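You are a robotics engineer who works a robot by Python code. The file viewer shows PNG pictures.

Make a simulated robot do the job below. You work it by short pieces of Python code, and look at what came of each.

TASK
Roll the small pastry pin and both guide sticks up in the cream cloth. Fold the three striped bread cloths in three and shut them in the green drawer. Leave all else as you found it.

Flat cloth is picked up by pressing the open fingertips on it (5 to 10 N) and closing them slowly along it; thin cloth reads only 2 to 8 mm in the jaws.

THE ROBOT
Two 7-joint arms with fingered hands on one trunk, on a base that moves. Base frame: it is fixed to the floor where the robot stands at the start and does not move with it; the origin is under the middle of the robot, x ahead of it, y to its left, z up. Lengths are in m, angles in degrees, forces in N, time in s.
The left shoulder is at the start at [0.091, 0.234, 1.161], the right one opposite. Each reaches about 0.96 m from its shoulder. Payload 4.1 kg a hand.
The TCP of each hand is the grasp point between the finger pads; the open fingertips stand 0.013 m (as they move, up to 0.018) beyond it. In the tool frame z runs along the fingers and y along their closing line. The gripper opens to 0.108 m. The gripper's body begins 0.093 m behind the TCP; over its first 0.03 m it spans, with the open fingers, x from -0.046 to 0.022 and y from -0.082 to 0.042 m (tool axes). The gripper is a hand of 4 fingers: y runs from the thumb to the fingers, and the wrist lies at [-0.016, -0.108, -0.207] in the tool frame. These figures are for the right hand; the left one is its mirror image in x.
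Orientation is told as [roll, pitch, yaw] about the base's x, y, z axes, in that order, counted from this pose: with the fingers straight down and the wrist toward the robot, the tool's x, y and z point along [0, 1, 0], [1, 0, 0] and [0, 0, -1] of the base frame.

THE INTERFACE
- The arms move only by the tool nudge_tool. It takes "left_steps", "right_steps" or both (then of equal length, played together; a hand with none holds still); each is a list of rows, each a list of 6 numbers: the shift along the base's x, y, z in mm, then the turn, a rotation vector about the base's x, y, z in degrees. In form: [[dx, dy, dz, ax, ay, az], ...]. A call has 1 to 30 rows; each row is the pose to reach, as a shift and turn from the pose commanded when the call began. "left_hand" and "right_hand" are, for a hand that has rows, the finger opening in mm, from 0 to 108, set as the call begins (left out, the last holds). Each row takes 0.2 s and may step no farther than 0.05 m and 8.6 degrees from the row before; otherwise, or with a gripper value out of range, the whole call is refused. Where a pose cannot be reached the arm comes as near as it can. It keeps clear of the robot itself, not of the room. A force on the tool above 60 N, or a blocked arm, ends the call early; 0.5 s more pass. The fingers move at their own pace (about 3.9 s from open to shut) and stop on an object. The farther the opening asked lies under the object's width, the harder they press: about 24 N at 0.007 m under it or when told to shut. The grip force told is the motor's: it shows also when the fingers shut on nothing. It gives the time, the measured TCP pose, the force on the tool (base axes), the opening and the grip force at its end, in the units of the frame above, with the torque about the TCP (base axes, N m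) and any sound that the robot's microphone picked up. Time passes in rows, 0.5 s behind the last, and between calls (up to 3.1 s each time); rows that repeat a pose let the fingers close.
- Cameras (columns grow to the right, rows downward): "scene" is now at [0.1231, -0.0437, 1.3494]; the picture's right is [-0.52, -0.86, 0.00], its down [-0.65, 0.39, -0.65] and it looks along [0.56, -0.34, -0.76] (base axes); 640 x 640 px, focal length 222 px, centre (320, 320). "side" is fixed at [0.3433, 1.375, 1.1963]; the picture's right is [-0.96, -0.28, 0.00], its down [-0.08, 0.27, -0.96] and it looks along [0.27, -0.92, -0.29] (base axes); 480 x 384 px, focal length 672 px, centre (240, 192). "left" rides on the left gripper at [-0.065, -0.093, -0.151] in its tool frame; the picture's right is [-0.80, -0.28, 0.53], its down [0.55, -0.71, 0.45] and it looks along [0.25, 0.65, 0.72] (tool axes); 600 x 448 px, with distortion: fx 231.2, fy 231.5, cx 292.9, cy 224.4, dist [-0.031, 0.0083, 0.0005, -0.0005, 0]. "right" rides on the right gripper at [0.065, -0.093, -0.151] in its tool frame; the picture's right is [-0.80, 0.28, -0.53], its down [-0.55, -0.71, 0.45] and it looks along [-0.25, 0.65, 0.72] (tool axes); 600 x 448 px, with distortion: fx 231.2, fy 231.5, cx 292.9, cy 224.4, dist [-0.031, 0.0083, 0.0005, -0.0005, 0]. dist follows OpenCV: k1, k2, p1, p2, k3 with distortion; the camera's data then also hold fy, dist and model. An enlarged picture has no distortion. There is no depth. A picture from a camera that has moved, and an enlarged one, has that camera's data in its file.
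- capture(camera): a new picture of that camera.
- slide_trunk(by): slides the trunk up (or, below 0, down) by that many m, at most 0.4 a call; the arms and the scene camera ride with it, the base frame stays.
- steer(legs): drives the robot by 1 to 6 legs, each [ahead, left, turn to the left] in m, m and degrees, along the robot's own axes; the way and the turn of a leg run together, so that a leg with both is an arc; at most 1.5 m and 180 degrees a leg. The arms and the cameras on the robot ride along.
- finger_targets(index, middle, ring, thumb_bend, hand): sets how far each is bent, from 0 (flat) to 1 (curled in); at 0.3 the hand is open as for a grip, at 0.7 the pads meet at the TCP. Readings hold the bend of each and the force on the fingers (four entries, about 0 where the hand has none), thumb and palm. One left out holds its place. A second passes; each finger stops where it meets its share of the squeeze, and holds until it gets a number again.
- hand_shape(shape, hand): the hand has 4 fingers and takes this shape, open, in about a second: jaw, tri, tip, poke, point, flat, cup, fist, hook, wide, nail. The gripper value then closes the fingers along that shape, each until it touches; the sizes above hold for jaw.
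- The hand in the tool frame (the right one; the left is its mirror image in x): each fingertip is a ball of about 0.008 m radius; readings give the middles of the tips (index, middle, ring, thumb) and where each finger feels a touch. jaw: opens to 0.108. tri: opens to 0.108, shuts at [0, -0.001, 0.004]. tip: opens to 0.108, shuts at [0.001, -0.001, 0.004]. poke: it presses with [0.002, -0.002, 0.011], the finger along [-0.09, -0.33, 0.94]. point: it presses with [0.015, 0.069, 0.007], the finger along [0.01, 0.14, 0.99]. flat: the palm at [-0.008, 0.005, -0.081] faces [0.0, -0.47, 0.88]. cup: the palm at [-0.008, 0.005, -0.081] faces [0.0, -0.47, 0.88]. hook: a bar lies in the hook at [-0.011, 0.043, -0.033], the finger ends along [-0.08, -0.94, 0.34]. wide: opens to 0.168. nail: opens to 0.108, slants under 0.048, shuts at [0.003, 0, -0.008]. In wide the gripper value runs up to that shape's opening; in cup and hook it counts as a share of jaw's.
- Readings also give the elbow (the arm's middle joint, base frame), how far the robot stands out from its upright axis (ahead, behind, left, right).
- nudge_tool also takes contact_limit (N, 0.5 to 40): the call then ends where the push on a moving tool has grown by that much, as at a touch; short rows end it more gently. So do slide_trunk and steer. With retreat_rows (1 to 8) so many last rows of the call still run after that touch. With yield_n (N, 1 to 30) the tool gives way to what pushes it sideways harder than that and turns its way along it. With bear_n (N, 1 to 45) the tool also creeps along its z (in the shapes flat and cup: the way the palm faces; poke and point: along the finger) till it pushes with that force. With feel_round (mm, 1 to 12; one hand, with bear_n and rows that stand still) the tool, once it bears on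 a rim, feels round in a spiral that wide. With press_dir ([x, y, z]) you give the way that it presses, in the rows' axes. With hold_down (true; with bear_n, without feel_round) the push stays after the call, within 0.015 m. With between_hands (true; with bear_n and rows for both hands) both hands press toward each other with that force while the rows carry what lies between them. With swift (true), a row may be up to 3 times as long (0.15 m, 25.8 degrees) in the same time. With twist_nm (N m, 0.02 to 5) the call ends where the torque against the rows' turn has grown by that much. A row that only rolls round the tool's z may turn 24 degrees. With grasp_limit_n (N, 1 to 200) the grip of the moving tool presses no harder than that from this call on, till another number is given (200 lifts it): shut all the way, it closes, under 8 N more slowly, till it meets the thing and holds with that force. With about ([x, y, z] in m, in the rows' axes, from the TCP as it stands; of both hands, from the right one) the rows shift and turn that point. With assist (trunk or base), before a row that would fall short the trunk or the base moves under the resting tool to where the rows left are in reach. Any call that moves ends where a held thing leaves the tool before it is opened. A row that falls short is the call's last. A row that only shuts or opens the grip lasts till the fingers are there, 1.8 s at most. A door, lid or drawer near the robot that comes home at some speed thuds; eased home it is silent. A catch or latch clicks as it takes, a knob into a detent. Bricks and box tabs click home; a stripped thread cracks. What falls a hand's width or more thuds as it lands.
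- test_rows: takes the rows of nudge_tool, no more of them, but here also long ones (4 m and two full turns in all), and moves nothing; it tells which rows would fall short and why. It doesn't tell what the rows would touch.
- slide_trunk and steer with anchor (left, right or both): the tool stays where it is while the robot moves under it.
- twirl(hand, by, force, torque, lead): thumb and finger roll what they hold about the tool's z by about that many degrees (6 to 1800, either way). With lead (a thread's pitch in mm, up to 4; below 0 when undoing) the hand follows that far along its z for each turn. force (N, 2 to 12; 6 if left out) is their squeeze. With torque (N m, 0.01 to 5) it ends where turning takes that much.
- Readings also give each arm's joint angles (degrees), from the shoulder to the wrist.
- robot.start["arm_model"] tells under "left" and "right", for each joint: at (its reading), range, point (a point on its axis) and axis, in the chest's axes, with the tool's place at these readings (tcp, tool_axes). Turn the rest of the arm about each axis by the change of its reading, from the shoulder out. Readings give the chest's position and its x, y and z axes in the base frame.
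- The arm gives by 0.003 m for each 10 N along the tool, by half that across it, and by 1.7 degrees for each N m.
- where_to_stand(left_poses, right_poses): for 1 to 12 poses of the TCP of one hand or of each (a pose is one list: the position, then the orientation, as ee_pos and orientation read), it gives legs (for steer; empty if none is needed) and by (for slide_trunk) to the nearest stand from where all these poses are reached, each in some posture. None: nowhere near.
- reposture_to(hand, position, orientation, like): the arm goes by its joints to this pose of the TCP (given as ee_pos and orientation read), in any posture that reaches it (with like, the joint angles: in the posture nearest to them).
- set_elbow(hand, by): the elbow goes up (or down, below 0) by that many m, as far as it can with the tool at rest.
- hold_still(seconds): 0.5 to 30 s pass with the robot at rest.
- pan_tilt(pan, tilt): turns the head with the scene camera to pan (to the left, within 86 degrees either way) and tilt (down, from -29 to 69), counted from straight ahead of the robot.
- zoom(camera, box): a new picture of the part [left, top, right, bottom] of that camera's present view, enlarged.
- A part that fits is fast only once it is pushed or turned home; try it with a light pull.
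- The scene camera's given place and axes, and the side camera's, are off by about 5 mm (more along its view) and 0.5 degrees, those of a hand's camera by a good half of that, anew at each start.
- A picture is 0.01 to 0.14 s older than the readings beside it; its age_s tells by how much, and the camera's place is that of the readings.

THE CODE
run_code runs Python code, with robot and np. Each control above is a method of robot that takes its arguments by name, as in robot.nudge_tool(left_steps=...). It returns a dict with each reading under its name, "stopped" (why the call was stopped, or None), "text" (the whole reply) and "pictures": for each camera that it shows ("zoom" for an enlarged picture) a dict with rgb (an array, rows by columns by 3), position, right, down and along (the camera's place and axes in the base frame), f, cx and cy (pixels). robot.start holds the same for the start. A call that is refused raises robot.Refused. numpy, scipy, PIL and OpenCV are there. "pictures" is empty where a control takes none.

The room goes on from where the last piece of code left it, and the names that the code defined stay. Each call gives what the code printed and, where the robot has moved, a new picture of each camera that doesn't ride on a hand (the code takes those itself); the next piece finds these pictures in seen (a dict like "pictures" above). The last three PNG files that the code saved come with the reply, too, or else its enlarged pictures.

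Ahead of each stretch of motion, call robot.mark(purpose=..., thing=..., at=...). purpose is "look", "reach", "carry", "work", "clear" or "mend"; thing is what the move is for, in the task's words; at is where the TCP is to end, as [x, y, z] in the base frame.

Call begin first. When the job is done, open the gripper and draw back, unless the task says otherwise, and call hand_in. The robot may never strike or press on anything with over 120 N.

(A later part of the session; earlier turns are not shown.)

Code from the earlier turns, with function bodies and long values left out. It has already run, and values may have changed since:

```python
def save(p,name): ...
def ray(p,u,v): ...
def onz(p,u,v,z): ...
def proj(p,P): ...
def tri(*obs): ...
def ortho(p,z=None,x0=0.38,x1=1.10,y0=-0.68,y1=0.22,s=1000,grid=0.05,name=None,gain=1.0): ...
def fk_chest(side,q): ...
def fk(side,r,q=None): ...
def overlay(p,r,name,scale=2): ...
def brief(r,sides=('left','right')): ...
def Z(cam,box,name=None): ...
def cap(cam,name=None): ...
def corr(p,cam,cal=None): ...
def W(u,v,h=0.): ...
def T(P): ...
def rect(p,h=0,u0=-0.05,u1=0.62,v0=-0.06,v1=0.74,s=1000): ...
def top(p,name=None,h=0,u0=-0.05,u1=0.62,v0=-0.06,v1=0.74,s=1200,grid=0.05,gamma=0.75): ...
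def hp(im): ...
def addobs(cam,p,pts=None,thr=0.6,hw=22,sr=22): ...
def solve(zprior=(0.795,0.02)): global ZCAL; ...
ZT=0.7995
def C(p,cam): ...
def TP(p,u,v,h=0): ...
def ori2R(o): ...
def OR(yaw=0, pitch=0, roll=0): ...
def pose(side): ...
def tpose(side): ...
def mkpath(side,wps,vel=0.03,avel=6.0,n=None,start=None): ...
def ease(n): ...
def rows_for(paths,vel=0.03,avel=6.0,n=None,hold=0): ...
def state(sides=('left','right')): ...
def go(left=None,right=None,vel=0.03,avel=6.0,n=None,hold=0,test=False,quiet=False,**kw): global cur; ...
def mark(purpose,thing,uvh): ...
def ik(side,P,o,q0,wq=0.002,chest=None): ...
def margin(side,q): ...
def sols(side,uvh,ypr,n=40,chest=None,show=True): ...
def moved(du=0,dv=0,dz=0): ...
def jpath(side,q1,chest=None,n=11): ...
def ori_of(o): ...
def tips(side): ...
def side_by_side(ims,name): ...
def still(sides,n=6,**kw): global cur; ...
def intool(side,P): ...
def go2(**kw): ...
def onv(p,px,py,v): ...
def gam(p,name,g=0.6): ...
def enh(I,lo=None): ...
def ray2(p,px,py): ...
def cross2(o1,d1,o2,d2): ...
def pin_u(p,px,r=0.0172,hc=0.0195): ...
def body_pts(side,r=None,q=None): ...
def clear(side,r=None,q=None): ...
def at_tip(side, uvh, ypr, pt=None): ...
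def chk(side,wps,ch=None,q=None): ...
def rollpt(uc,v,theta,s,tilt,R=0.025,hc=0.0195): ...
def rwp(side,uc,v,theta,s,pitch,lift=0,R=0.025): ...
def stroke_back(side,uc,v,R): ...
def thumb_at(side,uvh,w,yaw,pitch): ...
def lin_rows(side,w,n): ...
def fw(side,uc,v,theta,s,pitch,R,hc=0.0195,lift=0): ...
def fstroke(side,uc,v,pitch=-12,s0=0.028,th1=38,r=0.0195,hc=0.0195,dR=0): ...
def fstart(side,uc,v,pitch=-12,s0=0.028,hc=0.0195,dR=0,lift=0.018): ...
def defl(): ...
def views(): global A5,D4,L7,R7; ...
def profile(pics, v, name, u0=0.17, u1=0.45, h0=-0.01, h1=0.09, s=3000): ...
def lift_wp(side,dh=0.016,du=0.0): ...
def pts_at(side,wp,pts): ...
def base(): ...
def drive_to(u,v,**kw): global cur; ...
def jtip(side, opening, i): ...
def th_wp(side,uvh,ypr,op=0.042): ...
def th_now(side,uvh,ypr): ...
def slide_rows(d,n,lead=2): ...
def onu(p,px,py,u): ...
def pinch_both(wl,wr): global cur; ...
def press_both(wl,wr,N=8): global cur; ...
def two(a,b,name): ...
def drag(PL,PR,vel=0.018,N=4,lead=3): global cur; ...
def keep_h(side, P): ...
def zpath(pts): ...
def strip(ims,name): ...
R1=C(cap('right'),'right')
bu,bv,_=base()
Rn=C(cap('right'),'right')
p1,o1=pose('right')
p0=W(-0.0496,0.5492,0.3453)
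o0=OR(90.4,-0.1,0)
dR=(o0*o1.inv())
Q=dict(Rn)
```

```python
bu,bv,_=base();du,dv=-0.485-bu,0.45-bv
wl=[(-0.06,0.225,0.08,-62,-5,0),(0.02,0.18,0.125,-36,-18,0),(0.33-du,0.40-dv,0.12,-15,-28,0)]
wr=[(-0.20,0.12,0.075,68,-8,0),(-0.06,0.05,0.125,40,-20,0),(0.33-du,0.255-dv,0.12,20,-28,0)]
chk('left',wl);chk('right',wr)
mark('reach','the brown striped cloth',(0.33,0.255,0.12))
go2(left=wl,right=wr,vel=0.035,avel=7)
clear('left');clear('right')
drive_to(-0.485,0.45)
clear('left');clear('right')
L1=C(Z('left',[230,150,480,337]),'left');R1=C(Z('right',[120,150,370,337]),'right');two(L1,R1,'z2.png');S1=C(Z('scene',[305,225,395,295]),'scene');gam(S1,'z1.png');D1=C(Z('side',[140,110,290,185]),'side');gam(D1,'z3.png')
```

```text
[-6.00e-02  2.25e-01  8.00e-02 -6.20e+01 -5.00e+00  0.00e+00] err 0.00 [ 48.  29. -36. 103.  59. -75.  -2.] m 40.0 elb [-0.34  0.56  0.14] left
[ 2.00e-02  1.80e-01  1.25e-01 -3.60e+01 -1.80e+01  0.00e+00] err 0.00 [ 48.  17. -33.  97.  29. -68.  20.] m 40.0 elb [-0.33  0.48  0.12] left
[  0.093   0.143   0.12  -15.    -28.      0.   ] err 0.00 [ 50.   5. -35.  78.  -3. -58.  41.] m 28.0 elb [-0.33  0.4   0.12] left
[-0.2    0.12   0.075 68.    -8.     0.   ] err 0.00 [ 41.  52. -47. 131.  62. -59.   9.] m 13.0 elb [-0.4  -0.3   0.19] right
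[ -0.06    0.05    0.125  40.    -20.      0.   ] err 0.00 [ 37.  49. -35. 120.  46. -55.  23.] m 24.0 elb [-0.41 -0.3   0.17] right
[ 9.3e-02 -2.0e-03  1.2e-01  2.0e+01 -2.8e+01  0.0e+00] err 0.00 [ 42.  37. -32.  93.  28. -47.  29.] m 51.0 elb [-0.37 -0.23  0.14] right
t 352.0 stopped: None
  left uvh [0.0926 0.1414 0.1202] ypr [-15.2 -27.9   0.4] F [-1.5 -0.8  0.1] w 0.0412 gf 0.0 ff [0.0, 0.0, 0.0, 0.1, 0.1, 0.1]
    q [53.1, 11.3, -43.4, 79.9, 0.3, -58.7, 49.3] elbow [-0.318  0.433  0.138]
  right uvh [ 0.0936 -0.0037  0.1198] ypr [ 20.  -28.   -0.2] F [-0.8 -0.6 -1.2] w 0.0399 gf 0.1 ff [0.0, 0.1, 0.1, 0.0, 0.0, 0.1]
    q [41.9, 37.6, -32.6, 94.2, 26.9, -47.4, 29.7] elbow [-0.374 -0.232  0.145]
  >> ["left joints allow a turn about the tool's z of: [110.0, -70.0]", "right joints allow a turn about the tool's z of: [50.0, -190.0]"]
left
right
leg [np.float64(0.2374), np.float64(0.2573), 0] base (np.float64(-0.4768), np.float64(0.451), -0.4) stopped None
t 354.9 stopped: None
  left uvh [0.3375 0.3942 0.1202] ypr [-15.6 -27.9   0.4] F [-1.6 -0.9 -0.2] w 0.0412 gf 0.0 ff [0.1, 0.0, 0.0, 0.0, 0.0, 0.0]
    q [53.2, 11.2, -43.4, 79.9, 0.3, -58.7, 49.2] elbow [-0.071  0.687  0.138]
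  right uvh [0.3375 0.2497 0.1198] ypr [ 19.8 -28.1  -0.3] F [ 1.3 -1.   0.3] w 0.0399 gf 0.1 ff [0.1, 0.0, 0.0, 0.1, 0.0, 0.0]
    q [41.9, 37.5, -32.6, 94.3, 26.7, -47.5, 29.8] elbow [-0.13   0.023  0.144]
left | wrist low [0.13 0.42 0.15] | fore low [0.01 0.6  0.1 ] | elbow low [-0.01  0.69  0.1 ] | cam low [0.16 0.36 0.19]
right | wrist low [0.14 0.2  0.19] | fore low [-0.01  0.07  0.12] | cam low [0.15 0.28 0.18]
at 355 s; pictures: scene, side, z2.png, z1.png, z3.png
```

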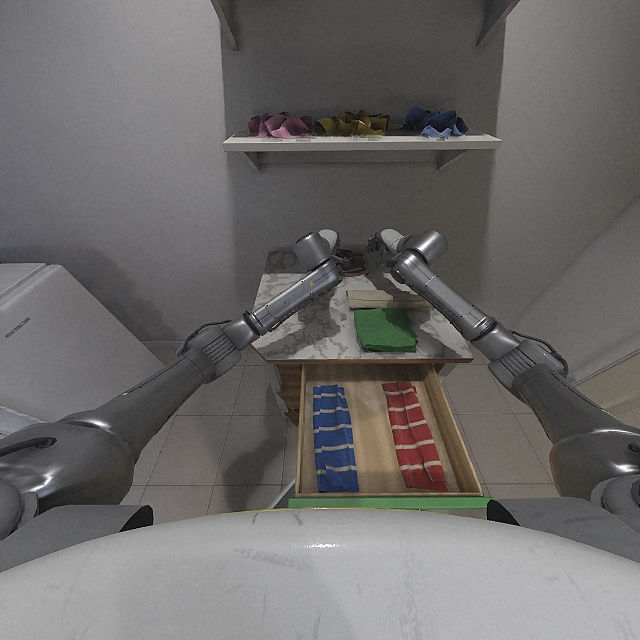

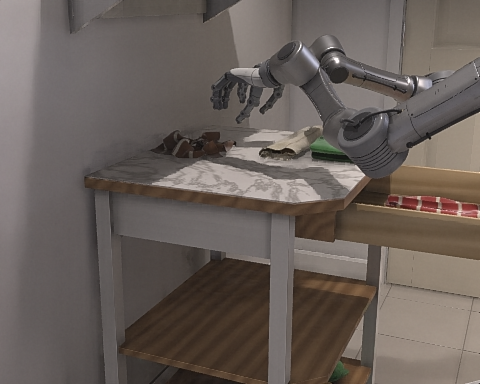

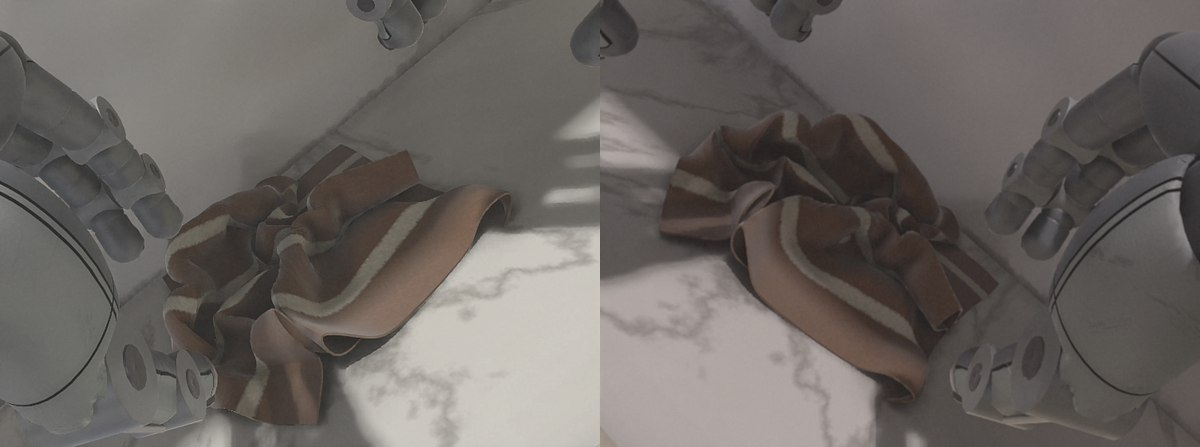

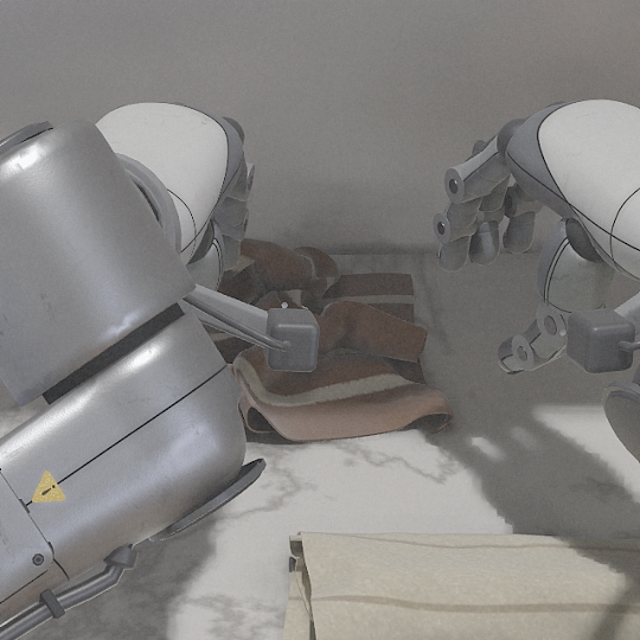

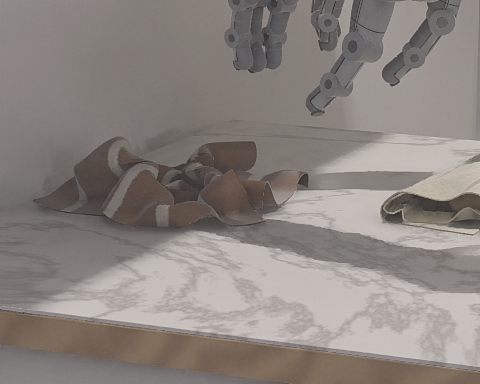

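```python
X,e=tri((L1,318,424),(R1,60,231),(D1,264,220));print('FL',T(X),e)
X,e=tri((L1,507,224),(R1,290,402),(S1,430,437));print('FR tip',T(X),e)
strip([top(p,None,h=0.006,u0=0.32,u1=0.58,v0=0.20,v1=0.48,s=2000,grid=0.02) for p in(S1,L1,R1)],'z2.png')
TL=[(0.381,0.399,-27),(0.37,0.52,-26),(0.345,0.648,-24),(0.25,0.645,-20),(0.12,0.625,-14),(0.034,0.603,-13)]
TR=[(0.381,0.272,-27),(0.365,0.36,-26),(0.335,0.435,-24),(0.25,0.425,-20),(0.12,0.395,-14),(0.034,0.385,-13)]
chk('left',[th_now('left',(u,v,0.011),(-17,p,0)) for u,v,p in TL]);chk('right',[th_now('right',(u,v,0.011),(20,p,0)) for u,v,p in TR])
```

```text
FL [0.36287185 0.38584814 0.0088    ] [0.0046, 0.0009, 0.0037]
FR tip [ 0.39141461  0.25192081 -0.0057    ] [0.0028, 0.0047, 0.0032]
[  0.404   0.39    0.027 -17.    -27.      0.   ] err 0.00 [ 58.   5. -45.  48.  -0. -34.  51.] m 28.0 elb [-0.06  0.64  0.15] left | wrist low [0.19 0.44 0.05] | fore low [0.19 0.43 0.06] | elbow low [-0.02  0.66  0.11] | cam low [0.23 0.36 0.09]
[  0.394   0.511   0.027 -17.    -26.      0.   ] err 0.00 [ 51.  20. -46.  66.  10. -37.  45.] m 43.0 elb [-0.07  0.75  0.14] left | wrist low [0.18 0.54 0.06] | fore low [0.02 0.69 0.07] | cam low [0.22 0.48 0.09]
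[  0.369   0.639   0.026 -17.    -24.      0.   ] err 0.00 [ 46.  36. -46.  78.  22. -36.  40.] m 59.0 elb [-0.11  0.86  0.15] left | wrist low [0.15 0.66 0.07] | fore low [0.16 0.66 0.08] | cam low [0.19 0.6  0.1 ]
[  0.275   0.636   0.024 -17.    -20.      0.   ] err 0.00 [ 37.  42. -45.  99.  18. -49.  46.] m 45.0 elb [-0.16  0.9   0.13] left | wrist low [0.08 0.66 0.08] | fore low [0.07 0.66 0.09] | cam low [0.12 0.64 0.11]
[  0.146   0.615   0.021 -17.    -14.      0.   ] err 0.00 [ 29.  46. -47. 122.  15. -65.  53.] m 22.0 elb [-0.21  0.93  0.12] left | wrist low [-0.01  0.65  0.12] | fore low [-0.02  0.65  0.11] | cam low [-0.    0.61  0.12]
[  0.06    0.593   0.021 -17.    -13.      0.   ] err 0.00 [ 23.  45. -50. 135.   7. -75.  56.] m 9.0 elb [-0.24  0.93  0.1 ] left | wrist low [-0.01  0.68  0.2 ]
[  0.404   0.283   0.028  20.    -27.      0.   ] err 0.00 [ 47.  27. -37.  68.  27. -32.  23.] m 50.0 elb [-0.09  0.1   0.14] right | wrist low [0.21 0.24 0.1 ] | fore low [0.02 0.13 0.08] | elbow low [-0.01  0.06  0.17] | cam low [0.22 0.31 0.09]
[  0.388   0.371   0.027  20.    -26.      0.   ] err 0.00 [ 48.  18. -37.  68.  16. -38.  30.] m 41.0 elb [-0.09  0.15  0.12] right | wrist low [0.2  0.32 0.1 ] | fore low [0.03 0.2  0.06] | elbow low [-0.02  0.14  0.12] | cam low [0.22 0.36 0.1 ]
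[  0.359   0.446   0.026  20.    -24.      0.   ] err 0.00 [ 48.  11. -38.  70.   8. -45.  35.] m 34.0 elb [-0.09  0.2   0.11] right | wrist low [0.17 0.39 0.1 ] | fore low [0.02 0.26 0.06] | elbow low [-0.02  0.19  0.11] | cam low [0.2  0.44 0.1 ]
[  0.274   0.437   0.025  20.    -20.      0.   ] err 0.00 [ 39.  15. -39.  90.   7. -59.  36.] m 38.0 elb [-0.13  0.16  0.07] right | wrist low [0.1  0.38 0.11] | fore low [0.03 0.26 0.07] | cam low [0.1  0.46 0.11]
[  0.146   0.407   0.022  20.    -14.      0.   ] err 0.00 [ 28.  20. -42. 115.   6. -77.  38.] m 29.0 elb [-0.19  0.12  0.04] right | wrist low [-0.02  0.36  0.13] | fore low [-0.02  0.27  0.11] | cam low [-0.02  0.44  0.12]
[  0.06    0.397   0.021  20.    -13.      0.   ] err 0.00 [ 20.  21. -45. 129.  -0. -85.  40.] m 15.0 elb [-0.24  0.1   0.01] right | wrist low [-0.01  0.29  0.19] | fore low [-0.    0.31  0.2 ]
at 355 s; pictures: z2.png
```

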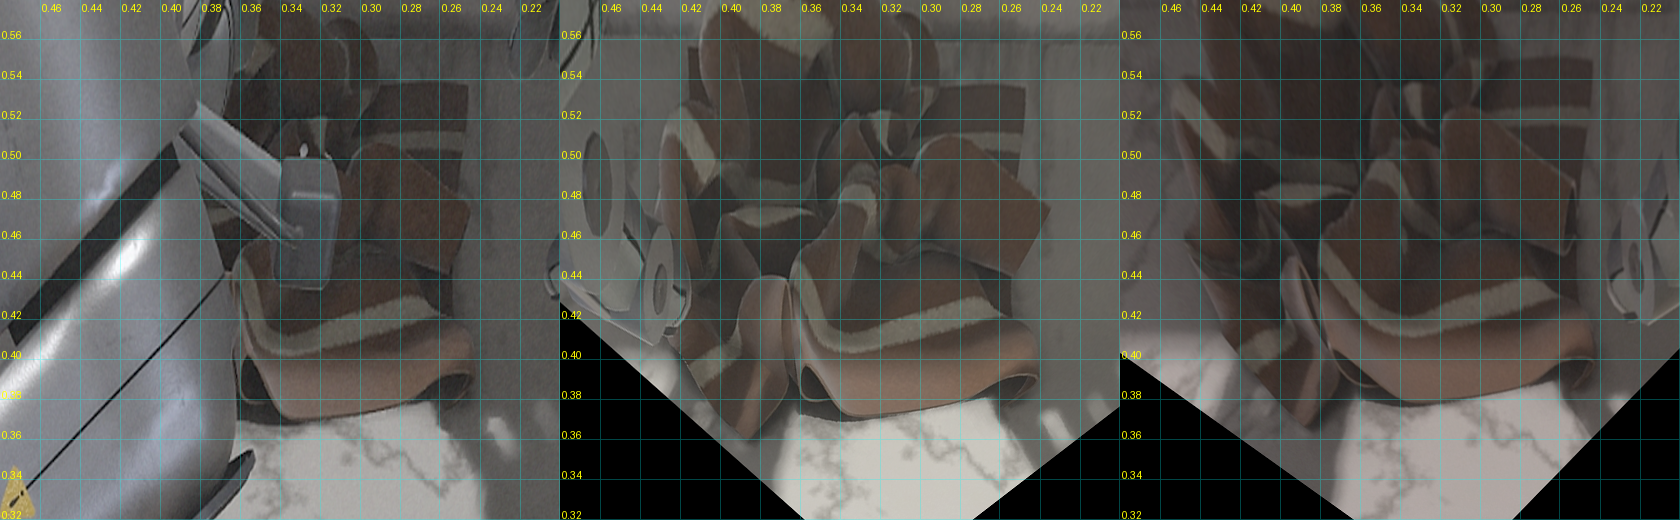

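```python
cur=robot.set_elbow(hand='right',by=0.10);state(['right'])
wl=[th_now('left',(0.368,0.392,0.05),(-21,-26,0)),th_now('left',(0.380,0.389,0.0125),(-21,-26,0))]
wr=[th_now('right',(0.378,0.27,0.05),(23,-26,0)),th_now('right',(0.393,0.276,0.0125),(23,-26,0))]
chk('left',wl);q=chk('right',wr);chk('right',[th_now('right',(u,v,0.011),(20,p,0)) for u,v,p in TR[1:]],q=q)
```

```text
t 356.1 stopped: None
  right uvh [0.3376 0.2497 0.1193] ypr [ 19.7 -28.   -0.3] F [-1.   0.4 -1.1] w 0.0399 gf 0.1 ff [0.1, 0.0, 0.1, 0.0, 0.1, 0.0]
    q [54.9, 53.2, -62.0, 93.7, 20.1, -33.6, 61.4] elbow [-0.115 -0.034  0.249]
[  0.391   0.381   0.066 -21.    -26.      0.   ] err 0.00 [ 58.   8. -45.  58.   9. -40.  44.] m 31.0 elb [-0.05  0.66  0.16] left | wrist low [0.18 0.42 0.1 ] | fore low [0.03 0.59 0.1 ] | elbow low [-0.01  0.63  0.11] | cam low [0.21 0.36 0.13]
[  0.403   0.378   0.028 -21.    -26.      0.   ] err 0.00 [ 59.   5. -46.  48.   7. -33.  45.] m 28.0 elb [-0.06  0.64  0.16] left | wrist low [0.2  0.42 0.06] | fore low [0.19 0.42 0.07] | elbow low [-0.01  0.65  0.12] | cam low [0.22 0.36 0.1 ]
[  0.4     0.282   0.066  23.    -26.      0.   ] err 0.00 [ 61.  42. -70.  72.  29. -22.  53.] m 65.0 elb [-0.07  0.04  0.24] right | wrist low [0.22 0.19 0.13] | fore low [0.04 0.08 0.16] | elbow low [-0.02  0.04  0.18] | cam low [0.22 0.3  0.13]
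[  0.415   0.288   0.029  23.    -26.      0.   ] err 0.00 [ 60.  37. -70.  63.  29. -17.  51.] m 60.0 elb [-0.06  0.06  0.22] right | wrist low [0.24 0.2  0.09] | fore low [0.04 0.1  0.13] | elbow low [-0.01  0.07  0.16] | cam low [0.24 0.3  0.1 ]
[  0.388   0.371   0.027  20.    -26.      0.   ] err 0.00 [ 57.  30. -64.  69.  13. -30.  60.] m 53.0 elb [-0.06  0.1   0.19] right | wrist low [0.22 0.3  0.09] | fore low [0.04 0.16 0.11] | elbow low [-0.02  0.12  0.13] | cam low [0.22 0.36 0.1 ]
[  0.359   0.446   0.026  20.    -24.      0.   ] err 0.00 [ 58.  24. -65.  72.  11. -39.  63.] m 47.0 elb [-0.06  0.14  0.18] right | wrist low [0.2  0.38 0.1 ] | fore low [0.04 0.22 0.1 ] | elbow low [-0.02  0.12  0.11] | cam low [0.2  0.44 0.1 ]
[  0.274   0.437   0.025  20.    -20.      0.   ] err 0.00 [ 53.  31. -65.  92.  11. -53.  65.] m 52.0 elb [-0.08  0.09  0.16] right | wrist low [0.12 0.37 0.11] | fore low [-0.01  0.19  0.1 ] | elbow low [-0.01  0.06  0.16] | cam low [0.12 0.43 0.11]
[  0.146   0.407   0.022  20.    -14.      0.   ] err 0.00 [ 46.  39. -67. 117.  10. -69.  69.] m 27.0 elb [-0.12  0.03  0.15] right | wrist low [0.   0.35 0.12] | fore low [-0.01  0.17  0.13] | cam low [-0.    0.4   0.12]
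[  0.06    0.397   0.021  20.    -13.      0.   ] err 0.00 [ 40.  42. -70. 131.   4. -78.  72.] m 13.0 elb [-0.15  0.01  0.14] right | wrist low [0.   0.33 0.21] | fore low [-0.01  0.26  0.2 ]
at 356 s; pictures: scene, side
```

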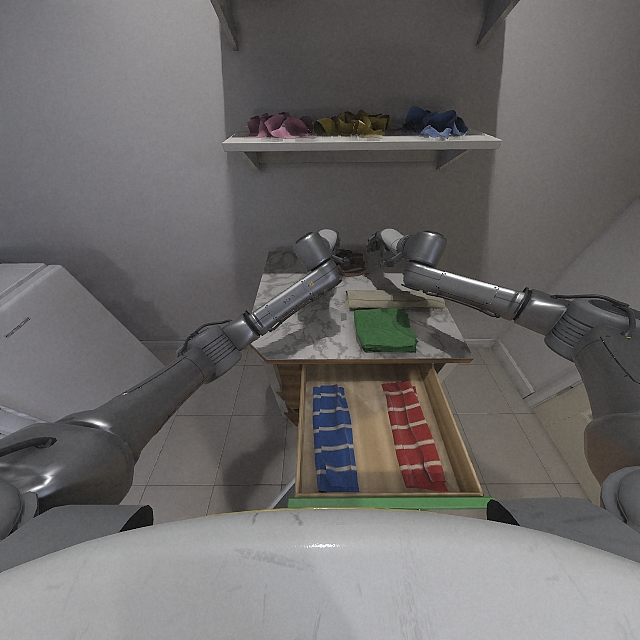

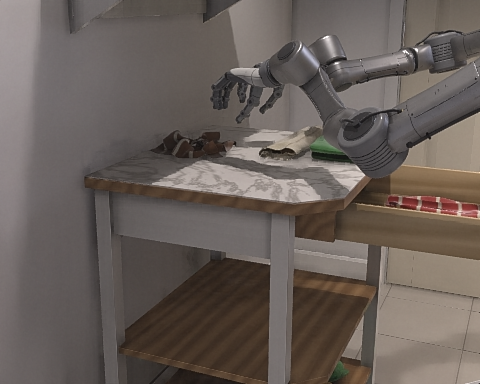

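```python
mark('reach','front corners of the brown striped cloth',wr[-1])
go2(left=wl,right=wr,vel=0.02)
print(tips('left'),tips('right'));clear('right');clear('left')
L1=C(Z('left',[250,200,490,380]),'left');R1=C(Z('right',[110,200,350,380]),'right');two(L1,R1,'z2.png');D1=C(Z('side',[140,90,340,190]),'side');gam(D1,'z3.png')
```

```text
t 358.3 stopped: None
  left uvh [0.4031 0.3785 0.0285] ypr [-21.1 -26.1   0.1] F [-0.4 -1.  -0.5] w 0.0412 gf 0.0 ff [0.0, 0.0, 0.0, 0.0, 0.0, 0.1]
    q [58.9, 6.4, -48.6, 50.1, 6.6, -33.3, 47.7] elbow [-0.057  0.644  0.163]
  right uvh [0.4158 0.2885 0.0293] ypr [ 23.2 -25.9  -0.1] F [-1.3 -0.9  0.3] w 0.0399 gf 0.1 ff [0.1, 0.0, 0.1, 0.1, 0.0, 0.0]
    q [59.7, 37.0, -68.5, 64.1, 28.6, -18.1, 50.0] elbow [-0.063  0.062  0.219]
  >> ["left joints allow a turn about the tool's z of: [20.0, -50.0]", "right joints allow a turn about the tool's z of: [50.0, -40.0]"]
[[0.425  0.3621 0.0374]
 [0.4328 0.3781 0.0369]
 [0.4374 0.3966 0.0415]
 [0.3801 0.3891 0.0127]] [[0.4383 0.3072 0.0381]
 [0.4463 0.2908 0.0371]
 [0.45   0.2741 0.0419]
 [0.3931 0.2765 0.0131]]
right | wrist low [0.23 0.2  0.1 ] | fore low [0.04 0.1  0.13] | elbow low [-0.01  0.07  0.16] | cam low [0.23 0.31 0.1 ]
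left | wrist low [0.2  0.42 0.06] | fore low [0.19 0.43 0.07] | elbow low [-0.02  0.6   0.11] | cam low [0.22 0.36 0.1 ]
at 358 s; pictures: scene, side, z2.png, z3.png
```

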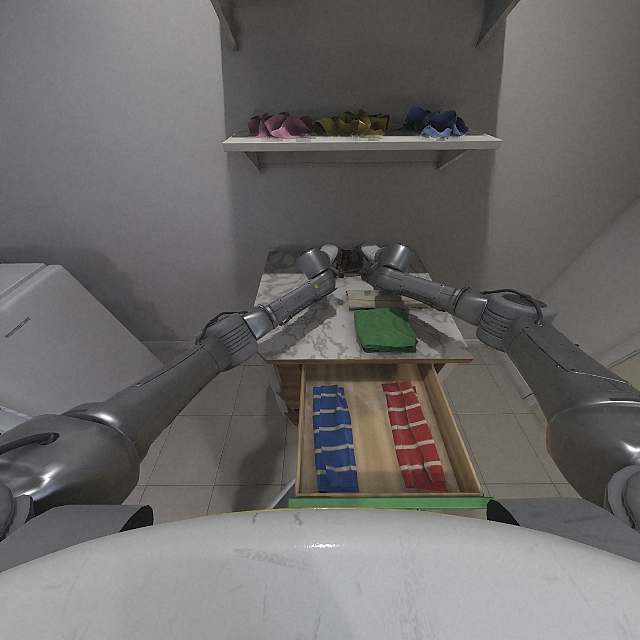

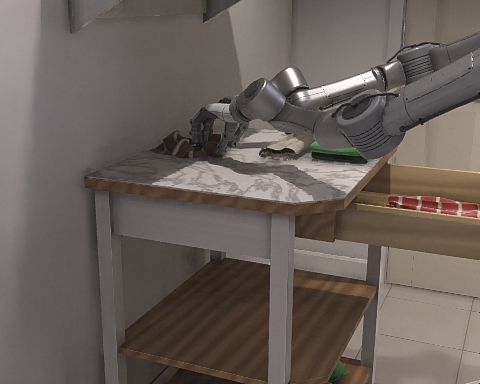

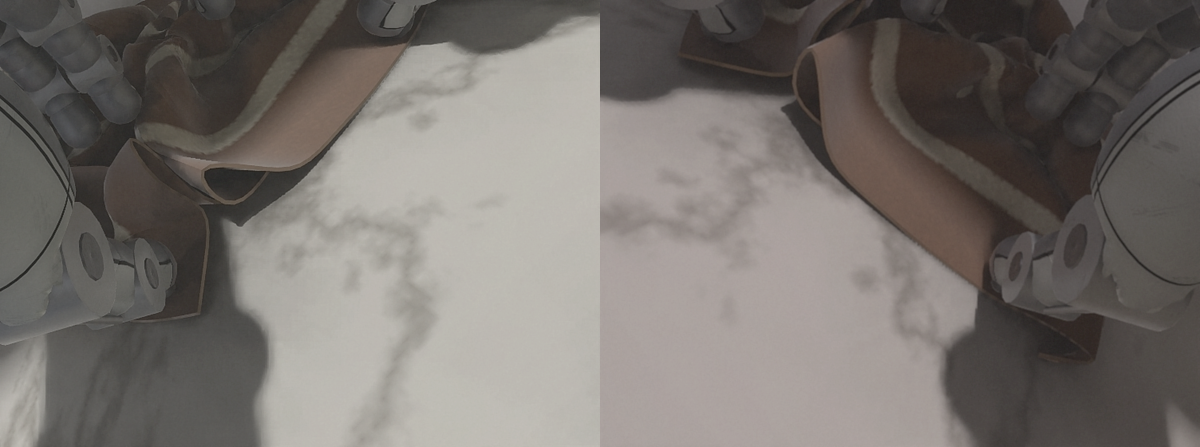

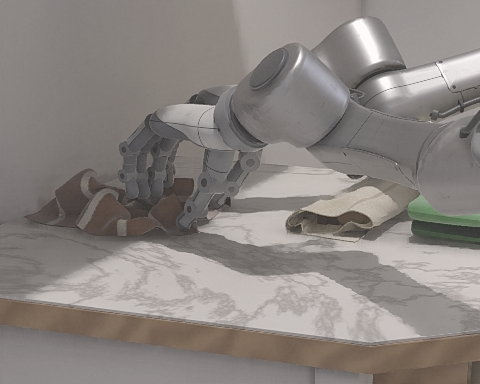

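```python
hl,hr=tips('left')[3][2],tips('right')[3][2]
PL=[th_now('left',(u,v,hl),(-20,p,0)) for u,v,p in[(0.378,0.52,-26),(0.36,0.635,-25),(0.30,0.652,-22),(0.19,0.648,-17)]]
PR=[th_now('right',(u,v,hr),(21,p,0)) for u,v,p in[(0.385,0.365,-26),(0.362,0.44,-25),(0.30,0.445,-22),(0.19,0.435,-17)]]
chk('left',PL);chk('right',PR)
mark('work','draw out the brown striped cloth',PR[-1])
drag(PL,PR)
clear('left');clear('right')
S1=C(Z('scene',[255,230,385,350]),'scene');gam(S1,'z1.png');D1=C(Z('side',[130,120,330,220]),'side');gam(D1,'z3.png');L1=C(cap('left'),'left');R1=C(cap('right'),'right');two(L1,R1,'z2.png')
```

```text
[  0.401   0.51    0.028 -20.    -26.      0.   ] err 0.00 [ 53.  22. -49.  64.  15. -34.  43.] m 45.0 elb [-0.07  0.75  0.15] left | wrist low [0.19 0.55 0.06] | fore low [0.19 0.55 0.07] | cam low [0.22 0.48 0.1 ]
[  0.383   0.625   0.028 -20.    -25.      0.   ] err 0.00 [ 49.  36. -50.  74.  25. -31.  39.] m 59.0 elb [-0.09  0.85  0.17] left | wrist low [0.17 0.66 0.07] | fore low [0.17 0.66 0.08] | cam low [0.21 0.6  0.1 ]
[  0.324   0.642   0.027 -20.    -22.      0.   ] err 0.00 [ 43.  42. -49.  89.  24. -39.  43.] m 55.0 elb [-0.13  0.89  0.16] left | wrist low [0.12 0.67 0.08] | fore low [0.12 0.68 0.09] | cam low [0.15 0.61 0.11]
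[  0.215   0.637   0.024 -20.    -17.      0.   ] err 0.00 [ 35.  49. -48. 110.  20. -52.  49.] m 34.0 elb [-0.18  0.94  0.15] left | wrist low [0.03 0.67 0.09] | fore low [0.02 0.67 0.1 ] | cam low [0.05 0.61 0.12]
[  0.408   0.376   0.029  21.    -26.      0.   ] err 0.00 [ 59.  27. -64.  62.  18. -27.  56.] m 50.0 elb [-0.05  0.12  0.19] right | wrist low [0.23 0.29 0.09] | fore low [0.05 0.17 0.11] | elbow low [-0.01  0.1   0.13] | cam low [0.24 0.36 0.1 ]
[  0.385   0.451   0.029  21.    -25.      0.   ] err 0.00 [ 60.  21. -64.  64.  13. -34.  60.] m 44.0 elb [-0.05  0.16  0.18] right | wrist low [0.22 0.38 0.1 ] | fore low [0.05 0.23 0.11] | elbow low [-0.01  0.15  0.12] | cam low [0.22 0.44 0.1 ]
[  0.324   0.457   0.028  21.    -22.      0.   ] err 0.00 [ 56.  26. -64.  80.  12. -45.  62.] m 49.0 elb [-0.06  0.13  0.17] right | wrist low [0.17 0.39 0.1 ] | fore low [0.02 0.22 0.1 ] | elbow low [-0.01  0.11  0.14] | cam low [0.16 0.44 0.11]
[  0.215   0.447   0.025  21.    -17.      0.   ] err 0.00 [ 50.  32. -65. 103.  11. -62.  65.] m 41.0 elb [-0.09  0.08  0.15] right | wrist low [0.07 0.38 0.12] | fore low [-0.01  0.18  0.09] | elbow low [-0.02  0.05  0.15] | cam low [0.06 0.44 0.12]
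t 364.4 stopped: None
  left uvh [0.2152 0.6388 0.0221] ypr [-20.1 -17.    0. ] F [ 0.7 -1.2  3.7] w 0.042 gf 0.0 ff [0.0, 0.0, 0.0, 0.1, 1.0, 0.0]
    q [32.0, 46.2, -43.6, 110.6, 20.9, -53.8, 44.3] elbow [-0.189  0.929  0.132]
  right uvh [0.2153 0.4481 0.0241] ypr [ 21.  -17.2   0.1] F [ 2.9 -2.3  5.3] w 0.0416 gf 0.0 ff [0.0, 0.1, 0.0, 0.0, 0.1, 0.0]
    q [46.1, 28.9, -59.7, 102.7, 9.8, -63.3, 59.2] elbow [-0.107  0.088  0.128]
[0.1911 0.6499 0.0102] [0.1908 0.4366 0.0122]
left | wrist low [0.02 0.67 0.09] | fore low [0.02 0.67 0.1 ] | cam low [0.06 0.65 0.12]
right | wrist low [0.06 0.39 0.12] | fore low [-0.01  0.17  0.09] | elbow low [-0.02  0.06  0.15] | cam low [0.05 0.48 0.12]
at 364 s; pictures: scene, side, z1.png, z3.png, z2.png
```

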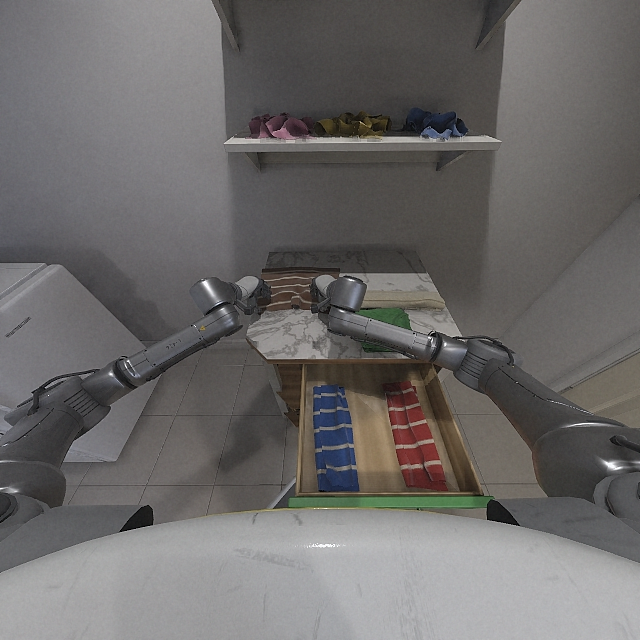

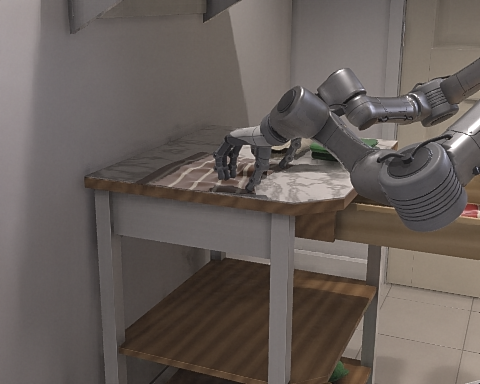

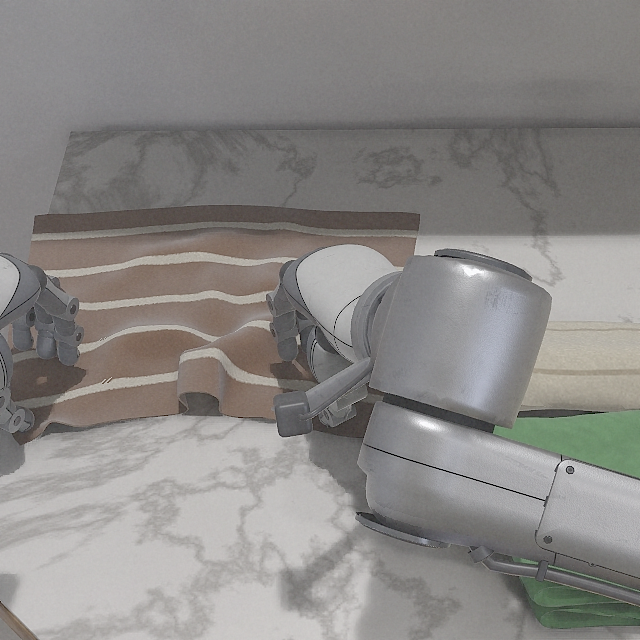

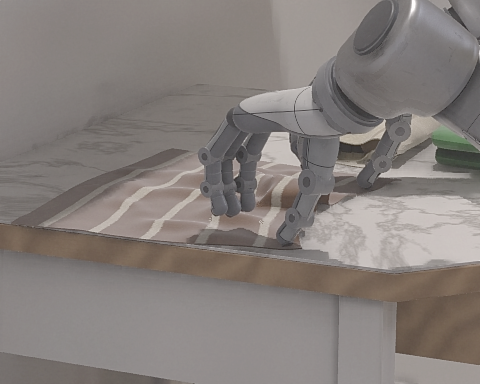

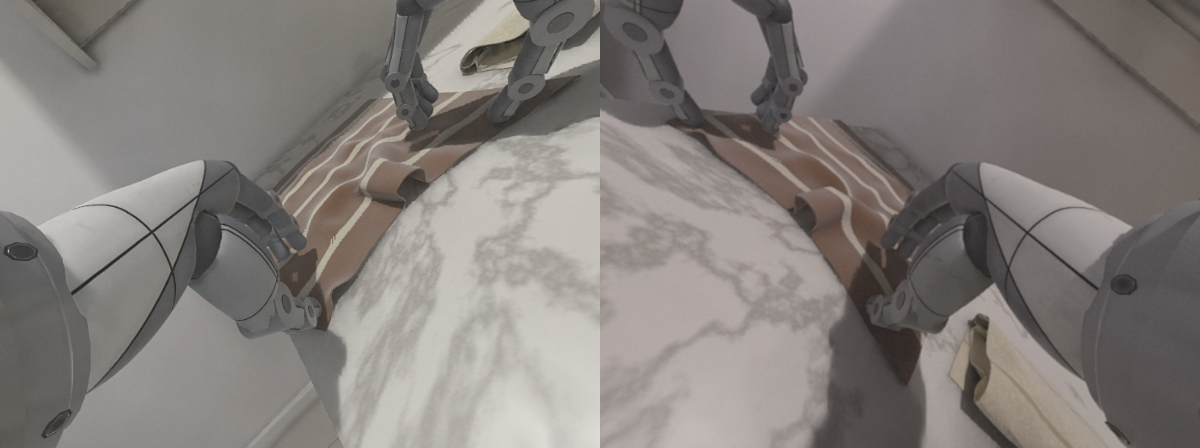

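```python
print(TP(S1,35,215,0.003),TP(S1,419,213,0.003),TP(R1,307,385,0.003),TP(L1,326,332,0.003))
hl,hr=tips('left')[3][2],tips('right')[3][2]
PL=[th_now('left',(u,v,hl),(-20,p,0)) for u,v,p in[(0.125,0.618,-14),(0.045,0.603,-13)]]
PR=[th_now('right',(u,v,hr),(21,p,0)) for u,v,p in[(0.125,0.426,-14),(0.045,0.42,-13)]]
chk('left',PL);chk('right',PR)
drag(PL,PR,lead=1)
S1=C(Z('scene',[245,250,375,375]),'scene');top(S1,'z1.png',h=0.003,u0=-0.02,u1=0.36,v0=0.32,v1=0.72,s=1800,grid=0.02);D1=C(Z('side',[170,120,370,220]),'side');gam(D1,'z3.png');L1=C(cap('left'),'left');R1=C(cap('right'),'right');two(L1,R1,'z2.png')
```

```text
[0.4383 0.6817 0.003 ] [0.4345 0.3559 0.003 ] [0.1724 0.3881 0.003 ] [0.1723 0.6507 0.003 ]
[  0.15    0.607   0.021 -20.    -14.      0.   ] err 0.00 [ 29.  45. -46. 121.  17. -64.  49.] m 23.0 elb [-0.2   0.93  0.11] left | wrist low [-0.01  0.65  0.12] | fore low [-0.01  0.65  0.11] | cam low [0.   0.61 0.12]
[  0.07    0.592   0.02  -20.    -13.      0.   ] err 0.00 [ 23.  45. -48. 133.  10. -72.  52.] m 11.0 elb [-0.24  0.93  0.1 ] left | wrist low [0.   0.69 0.2 ]
[  0.15    0.438   0.023  21.    -14.      0.   ] err 0.00 [ 43.  32. -61. 114.  10. -72.  61.] m 30.0 elb [-0.13  0.07  0.12] right | wrist low [0.   0.38 0.12] | fore low [-0.02  0.22  0.11] | cam low [-0.01  0.47  0.12]
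[  0.07    0.432   0.022  21.    -13.      0.   ] err 0.00 [ 37.  33. -64. 126.   4. -81.  63.] m 18.0 elb [-0.16  0.05  0.1 ] right | wrist low [-0.02  0.36  0.18] | fore low [-0.01  0.3   0.18]
t 367.1 stopped: None
  left uvh [0.07   0.5914 0.0204] ypr [-19.6 -13.2  -0.1] F [ 1.6 -1.9  6.4] w 0.0418 gf 0.0 ff [0.1, 0.0, 0.1, 0.0, 1.0, 0.0]
    q [22.1, 44.5, -47.4, 133.3, 9.1, -72.8, 51.9] elbow [-0.244  0.929  0.093]
  right uvh [0.07   0.4319 0.0216] ypr [ 21.2 -12.8  -0.2] F [ 2.3 -1.3  1.8] w 0.0424 gf 0.1 ff [0.0, 0.1, 0.0, 0.1, 0.1, 0.0]
    q [36.3, 31.8, -62.7, 126.6, 4.0, -82.0, 61.7] elbow [-0.16   0.056  0.09 ]
[0.0451 0.6025 0.0103] [0.0447 0.4199 0.0118]
at 367 s; pictures: scene, side, z1.png, z3.png, z2.png
```

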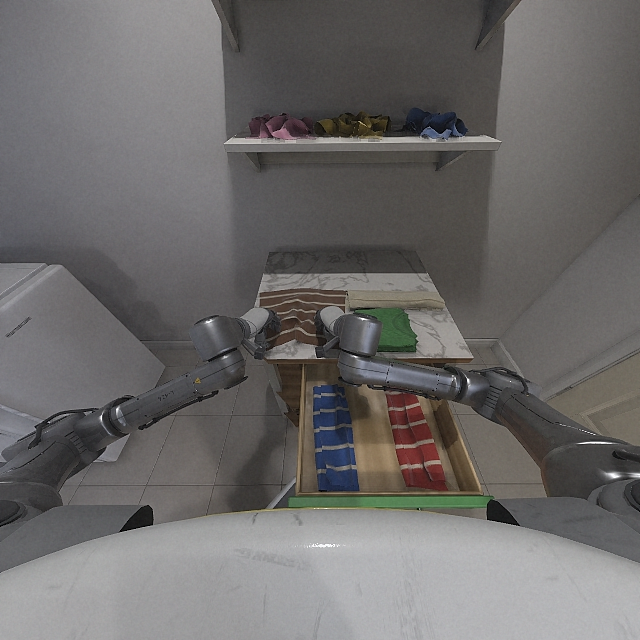

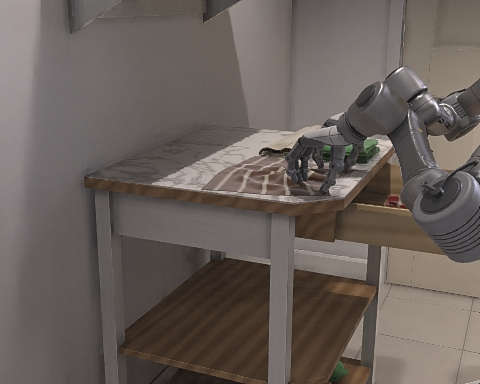

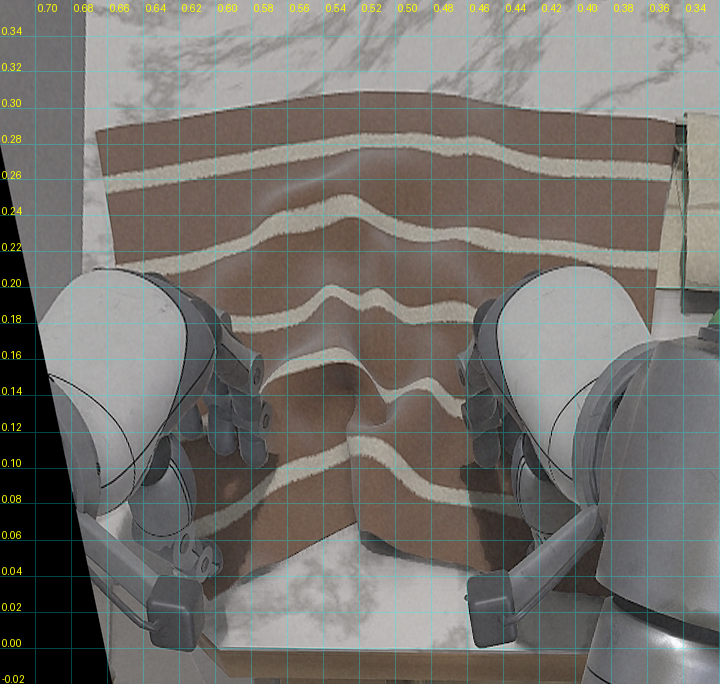

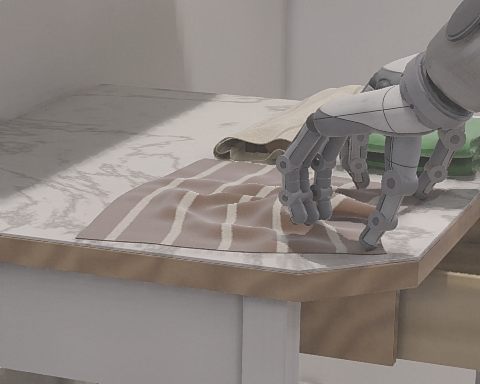

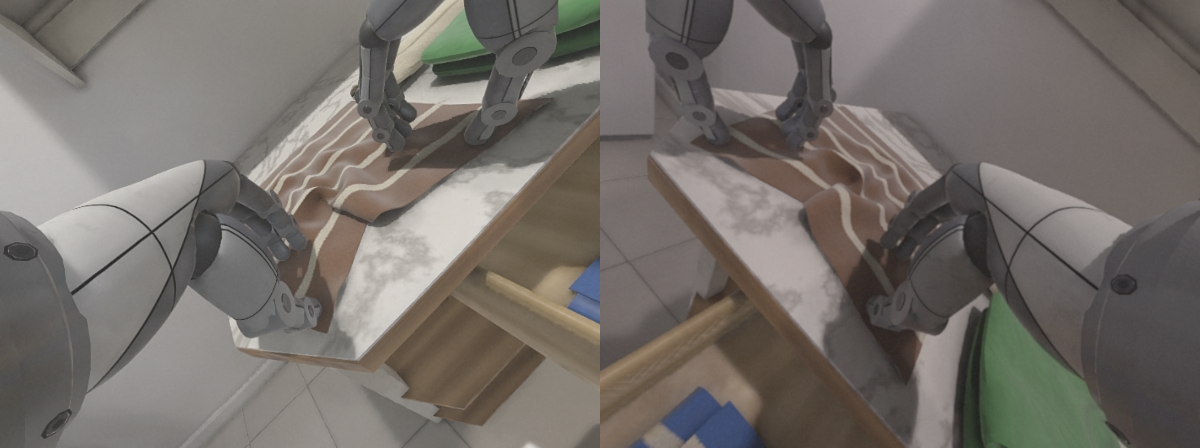

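```python
print(TP(L1,326,333,0.003),T(tri((L1,326,333),(R1,90,144),(D1,387,254))[0]))
wl=[(0.075,0.594,0.055,-24,-10,0),(0.17,0.615,0.085,-52,-4,0),(0.255,0.624,0.05,-77,-1.5,0),(0.2582,0.6236,0.024,-79,-1.3,0)]
wr=[(0.072,0.434,0.055,26,-10,0),(0.06,0.485,0.085,66,-4,0),(0.07,0.573,0.05,105,-1.5,0),(0.0716,0.580,0.024,110,-1.5,0)]
chk('left',wl);chk('right',wr)
mark('reach','left corners of the brown striped cloth',wr[-1])
go2(left=wl,right=wr,vel=0.03,avel=7,left_hand=45,right_hand=45)
print(tips('left'),tips('right'))
S1=C(Z('scene',[235,255,345,365]),'scene');gam(S1,'z1.png');D1=C(Z('side',[190,130,350,220]),'side');gam(D1,'z3.png');L1=C(Z('left',[230,190,450,355]),'left');R1=C(Z('right',[150,190,370,355]),'right');two(L1,R1,'z2.png')
```

```text
[0.0262 0.604  0.003 ] [0.02768408 0.6036342  0.0039    ]
[  0.075   0.594   0.055 -24.    -10.      0.   ] err 0.00 [ 28.  48. -45. 135.  22. -75.  49.] m 9.0 elb [-0.21  0.94  0.12] left | wrist low [-0.01  0.68  0.21]
[  0.17    0.615   0.085 -52.     -4.      0.   ] err 0.01 [ 42.  49. -36. 113.  65. -68.   5.] m 31.0 elb [-0.14  0.93  0.19] left | wrist low [0.02 0.67 0.23] | fore low [0.06 0.67 0.23] | cam low [0.03 0.66 0.21]
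[ 2.55e-01  6.24e-01  5.00e-02 -7.70e+01 -1.50e+00  0.00e+00] err 0.01 [ 54.  38. -34.  77.  85. -77. -42.] m 38.0 elb [-0.07  0.85  0.21] left | wrist low [0.24 0.69 0.23] | fore low [0.15 0.69 0.23] | cam low [0.15 0.68 0.18]
[ 2.58e-01  6.24e-01  2.40e-02 -7.90e+01 -1.30e+00  0.00e+00] err 0.00 [ 54.  36. -35.  73.  85. -76. -47.] m 39.0 elb [-0.07  0.84  0.2 ] left | wrist low [0.23 0.7  0.2 ] | fore low [0.16 0.69 0.21] | cam low [0.16 0.68 0.15]
[  0.072   0.434   0.055  26.    -10.      0.   ] err 0.00 [ 41.  34. -59. 129.  15. -83.  58.] m 15.0 elb [-0.14  0.05  0.12] right | wrist low [-0.01  0.33  0.22] | fore low [-0.01  0.25  0.18]
[ 6.00e-02  4.85e-01  8.50e-02  6.60e+01 -4.00e+00  0.00e+00] err 0.01 [ 52.  35. -55. 123.  54. -69.  21.] m 21.0 elb [-0.09  0.06  0.18] right | wrist low [-0.02  0.39  0.23] | fore low [-0.02  0.15  0.17] | elbow low [-0.01  0.05  0.19] | cam low [-0.01  0.43  0.21]
[ 7.00e-02  5.73e-01  5.00e-02  1.05e+02 -1.50e+00  0.00e+00] err 0.01 [ 60.  19. -53.  97.  81. -73. -28.] m 42.0 elb [-0.05  0.17  0.19] right | wrist low [0.2  0.45 0.18] | fore low [0.02 0.26 0.16] | elbow low [-0.02  0.21  0.1 ] | cam low [0.02 0.44 0.18]
[ 7.2e-02  5.8e-01  2.4e-02  1.1e+02 -1.5e+00  0.0e+00] err 0.00 [ 60.  17. -54.  92.  83. -73. -36.] m 40.0 elb [-0.05  0.19  0.18] right | wrist low [0.21 0.46 0.14] | fore low [0.02 0.27 0.15] | elbow low [-0.02  0.22  0.09] | cam low [0.03 0.44 0.15]
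t 371.2 stopped: None
  left uvh [0.2578 0.6226 0.0217] ypr [-79.3  -1.2  -0.2] F [-1.7 -1.6 -0.5] w 0.0451 gf 0.0 ff [0.0, 0.1, 0.0, 0.0, 0.0, 0.1]
    q [57.8, 41.4, -46.2, 75.1, 93.6, -68.8, -45.9] elbow [-0.07   0.865  0.233]
  right uvh [0.0713 0.5791 0.0211] ypr [109.6  -1.5   0. ] F [-1.8 -1.3  0.5] w 0.0447 gf 0.0 ff [0.0, 0.1, 0.0, 0.0, 0.1, 0.0]
    q [66.2, 22.0, -64.2, 94.2, 89.5, -63.3, -34.0] elbow [-0.031  0.167  0.225]
  >> ["left joints allow a turn about the tool's z of: [40.0, -90.0]", "right joints allow a turn about the tool's z of: [130.0, -90.0]"]
[[0.2554 0.5919 0.0185]
 [0.2732 0.5954 0.0181]
 [0.2909 0.5979 0.022 ]
 [0.2553 0.6539 0.0186]] [[0.0534 0.6044 0.0177]
 [0.0707 0.6113 0.0169]
 [0.0869 0.6181 0.0223]
 [0.0841 0.5506 0.0166]]
at 371 s; pictures: scene, side, z1.png, z3.png, z2.png
```

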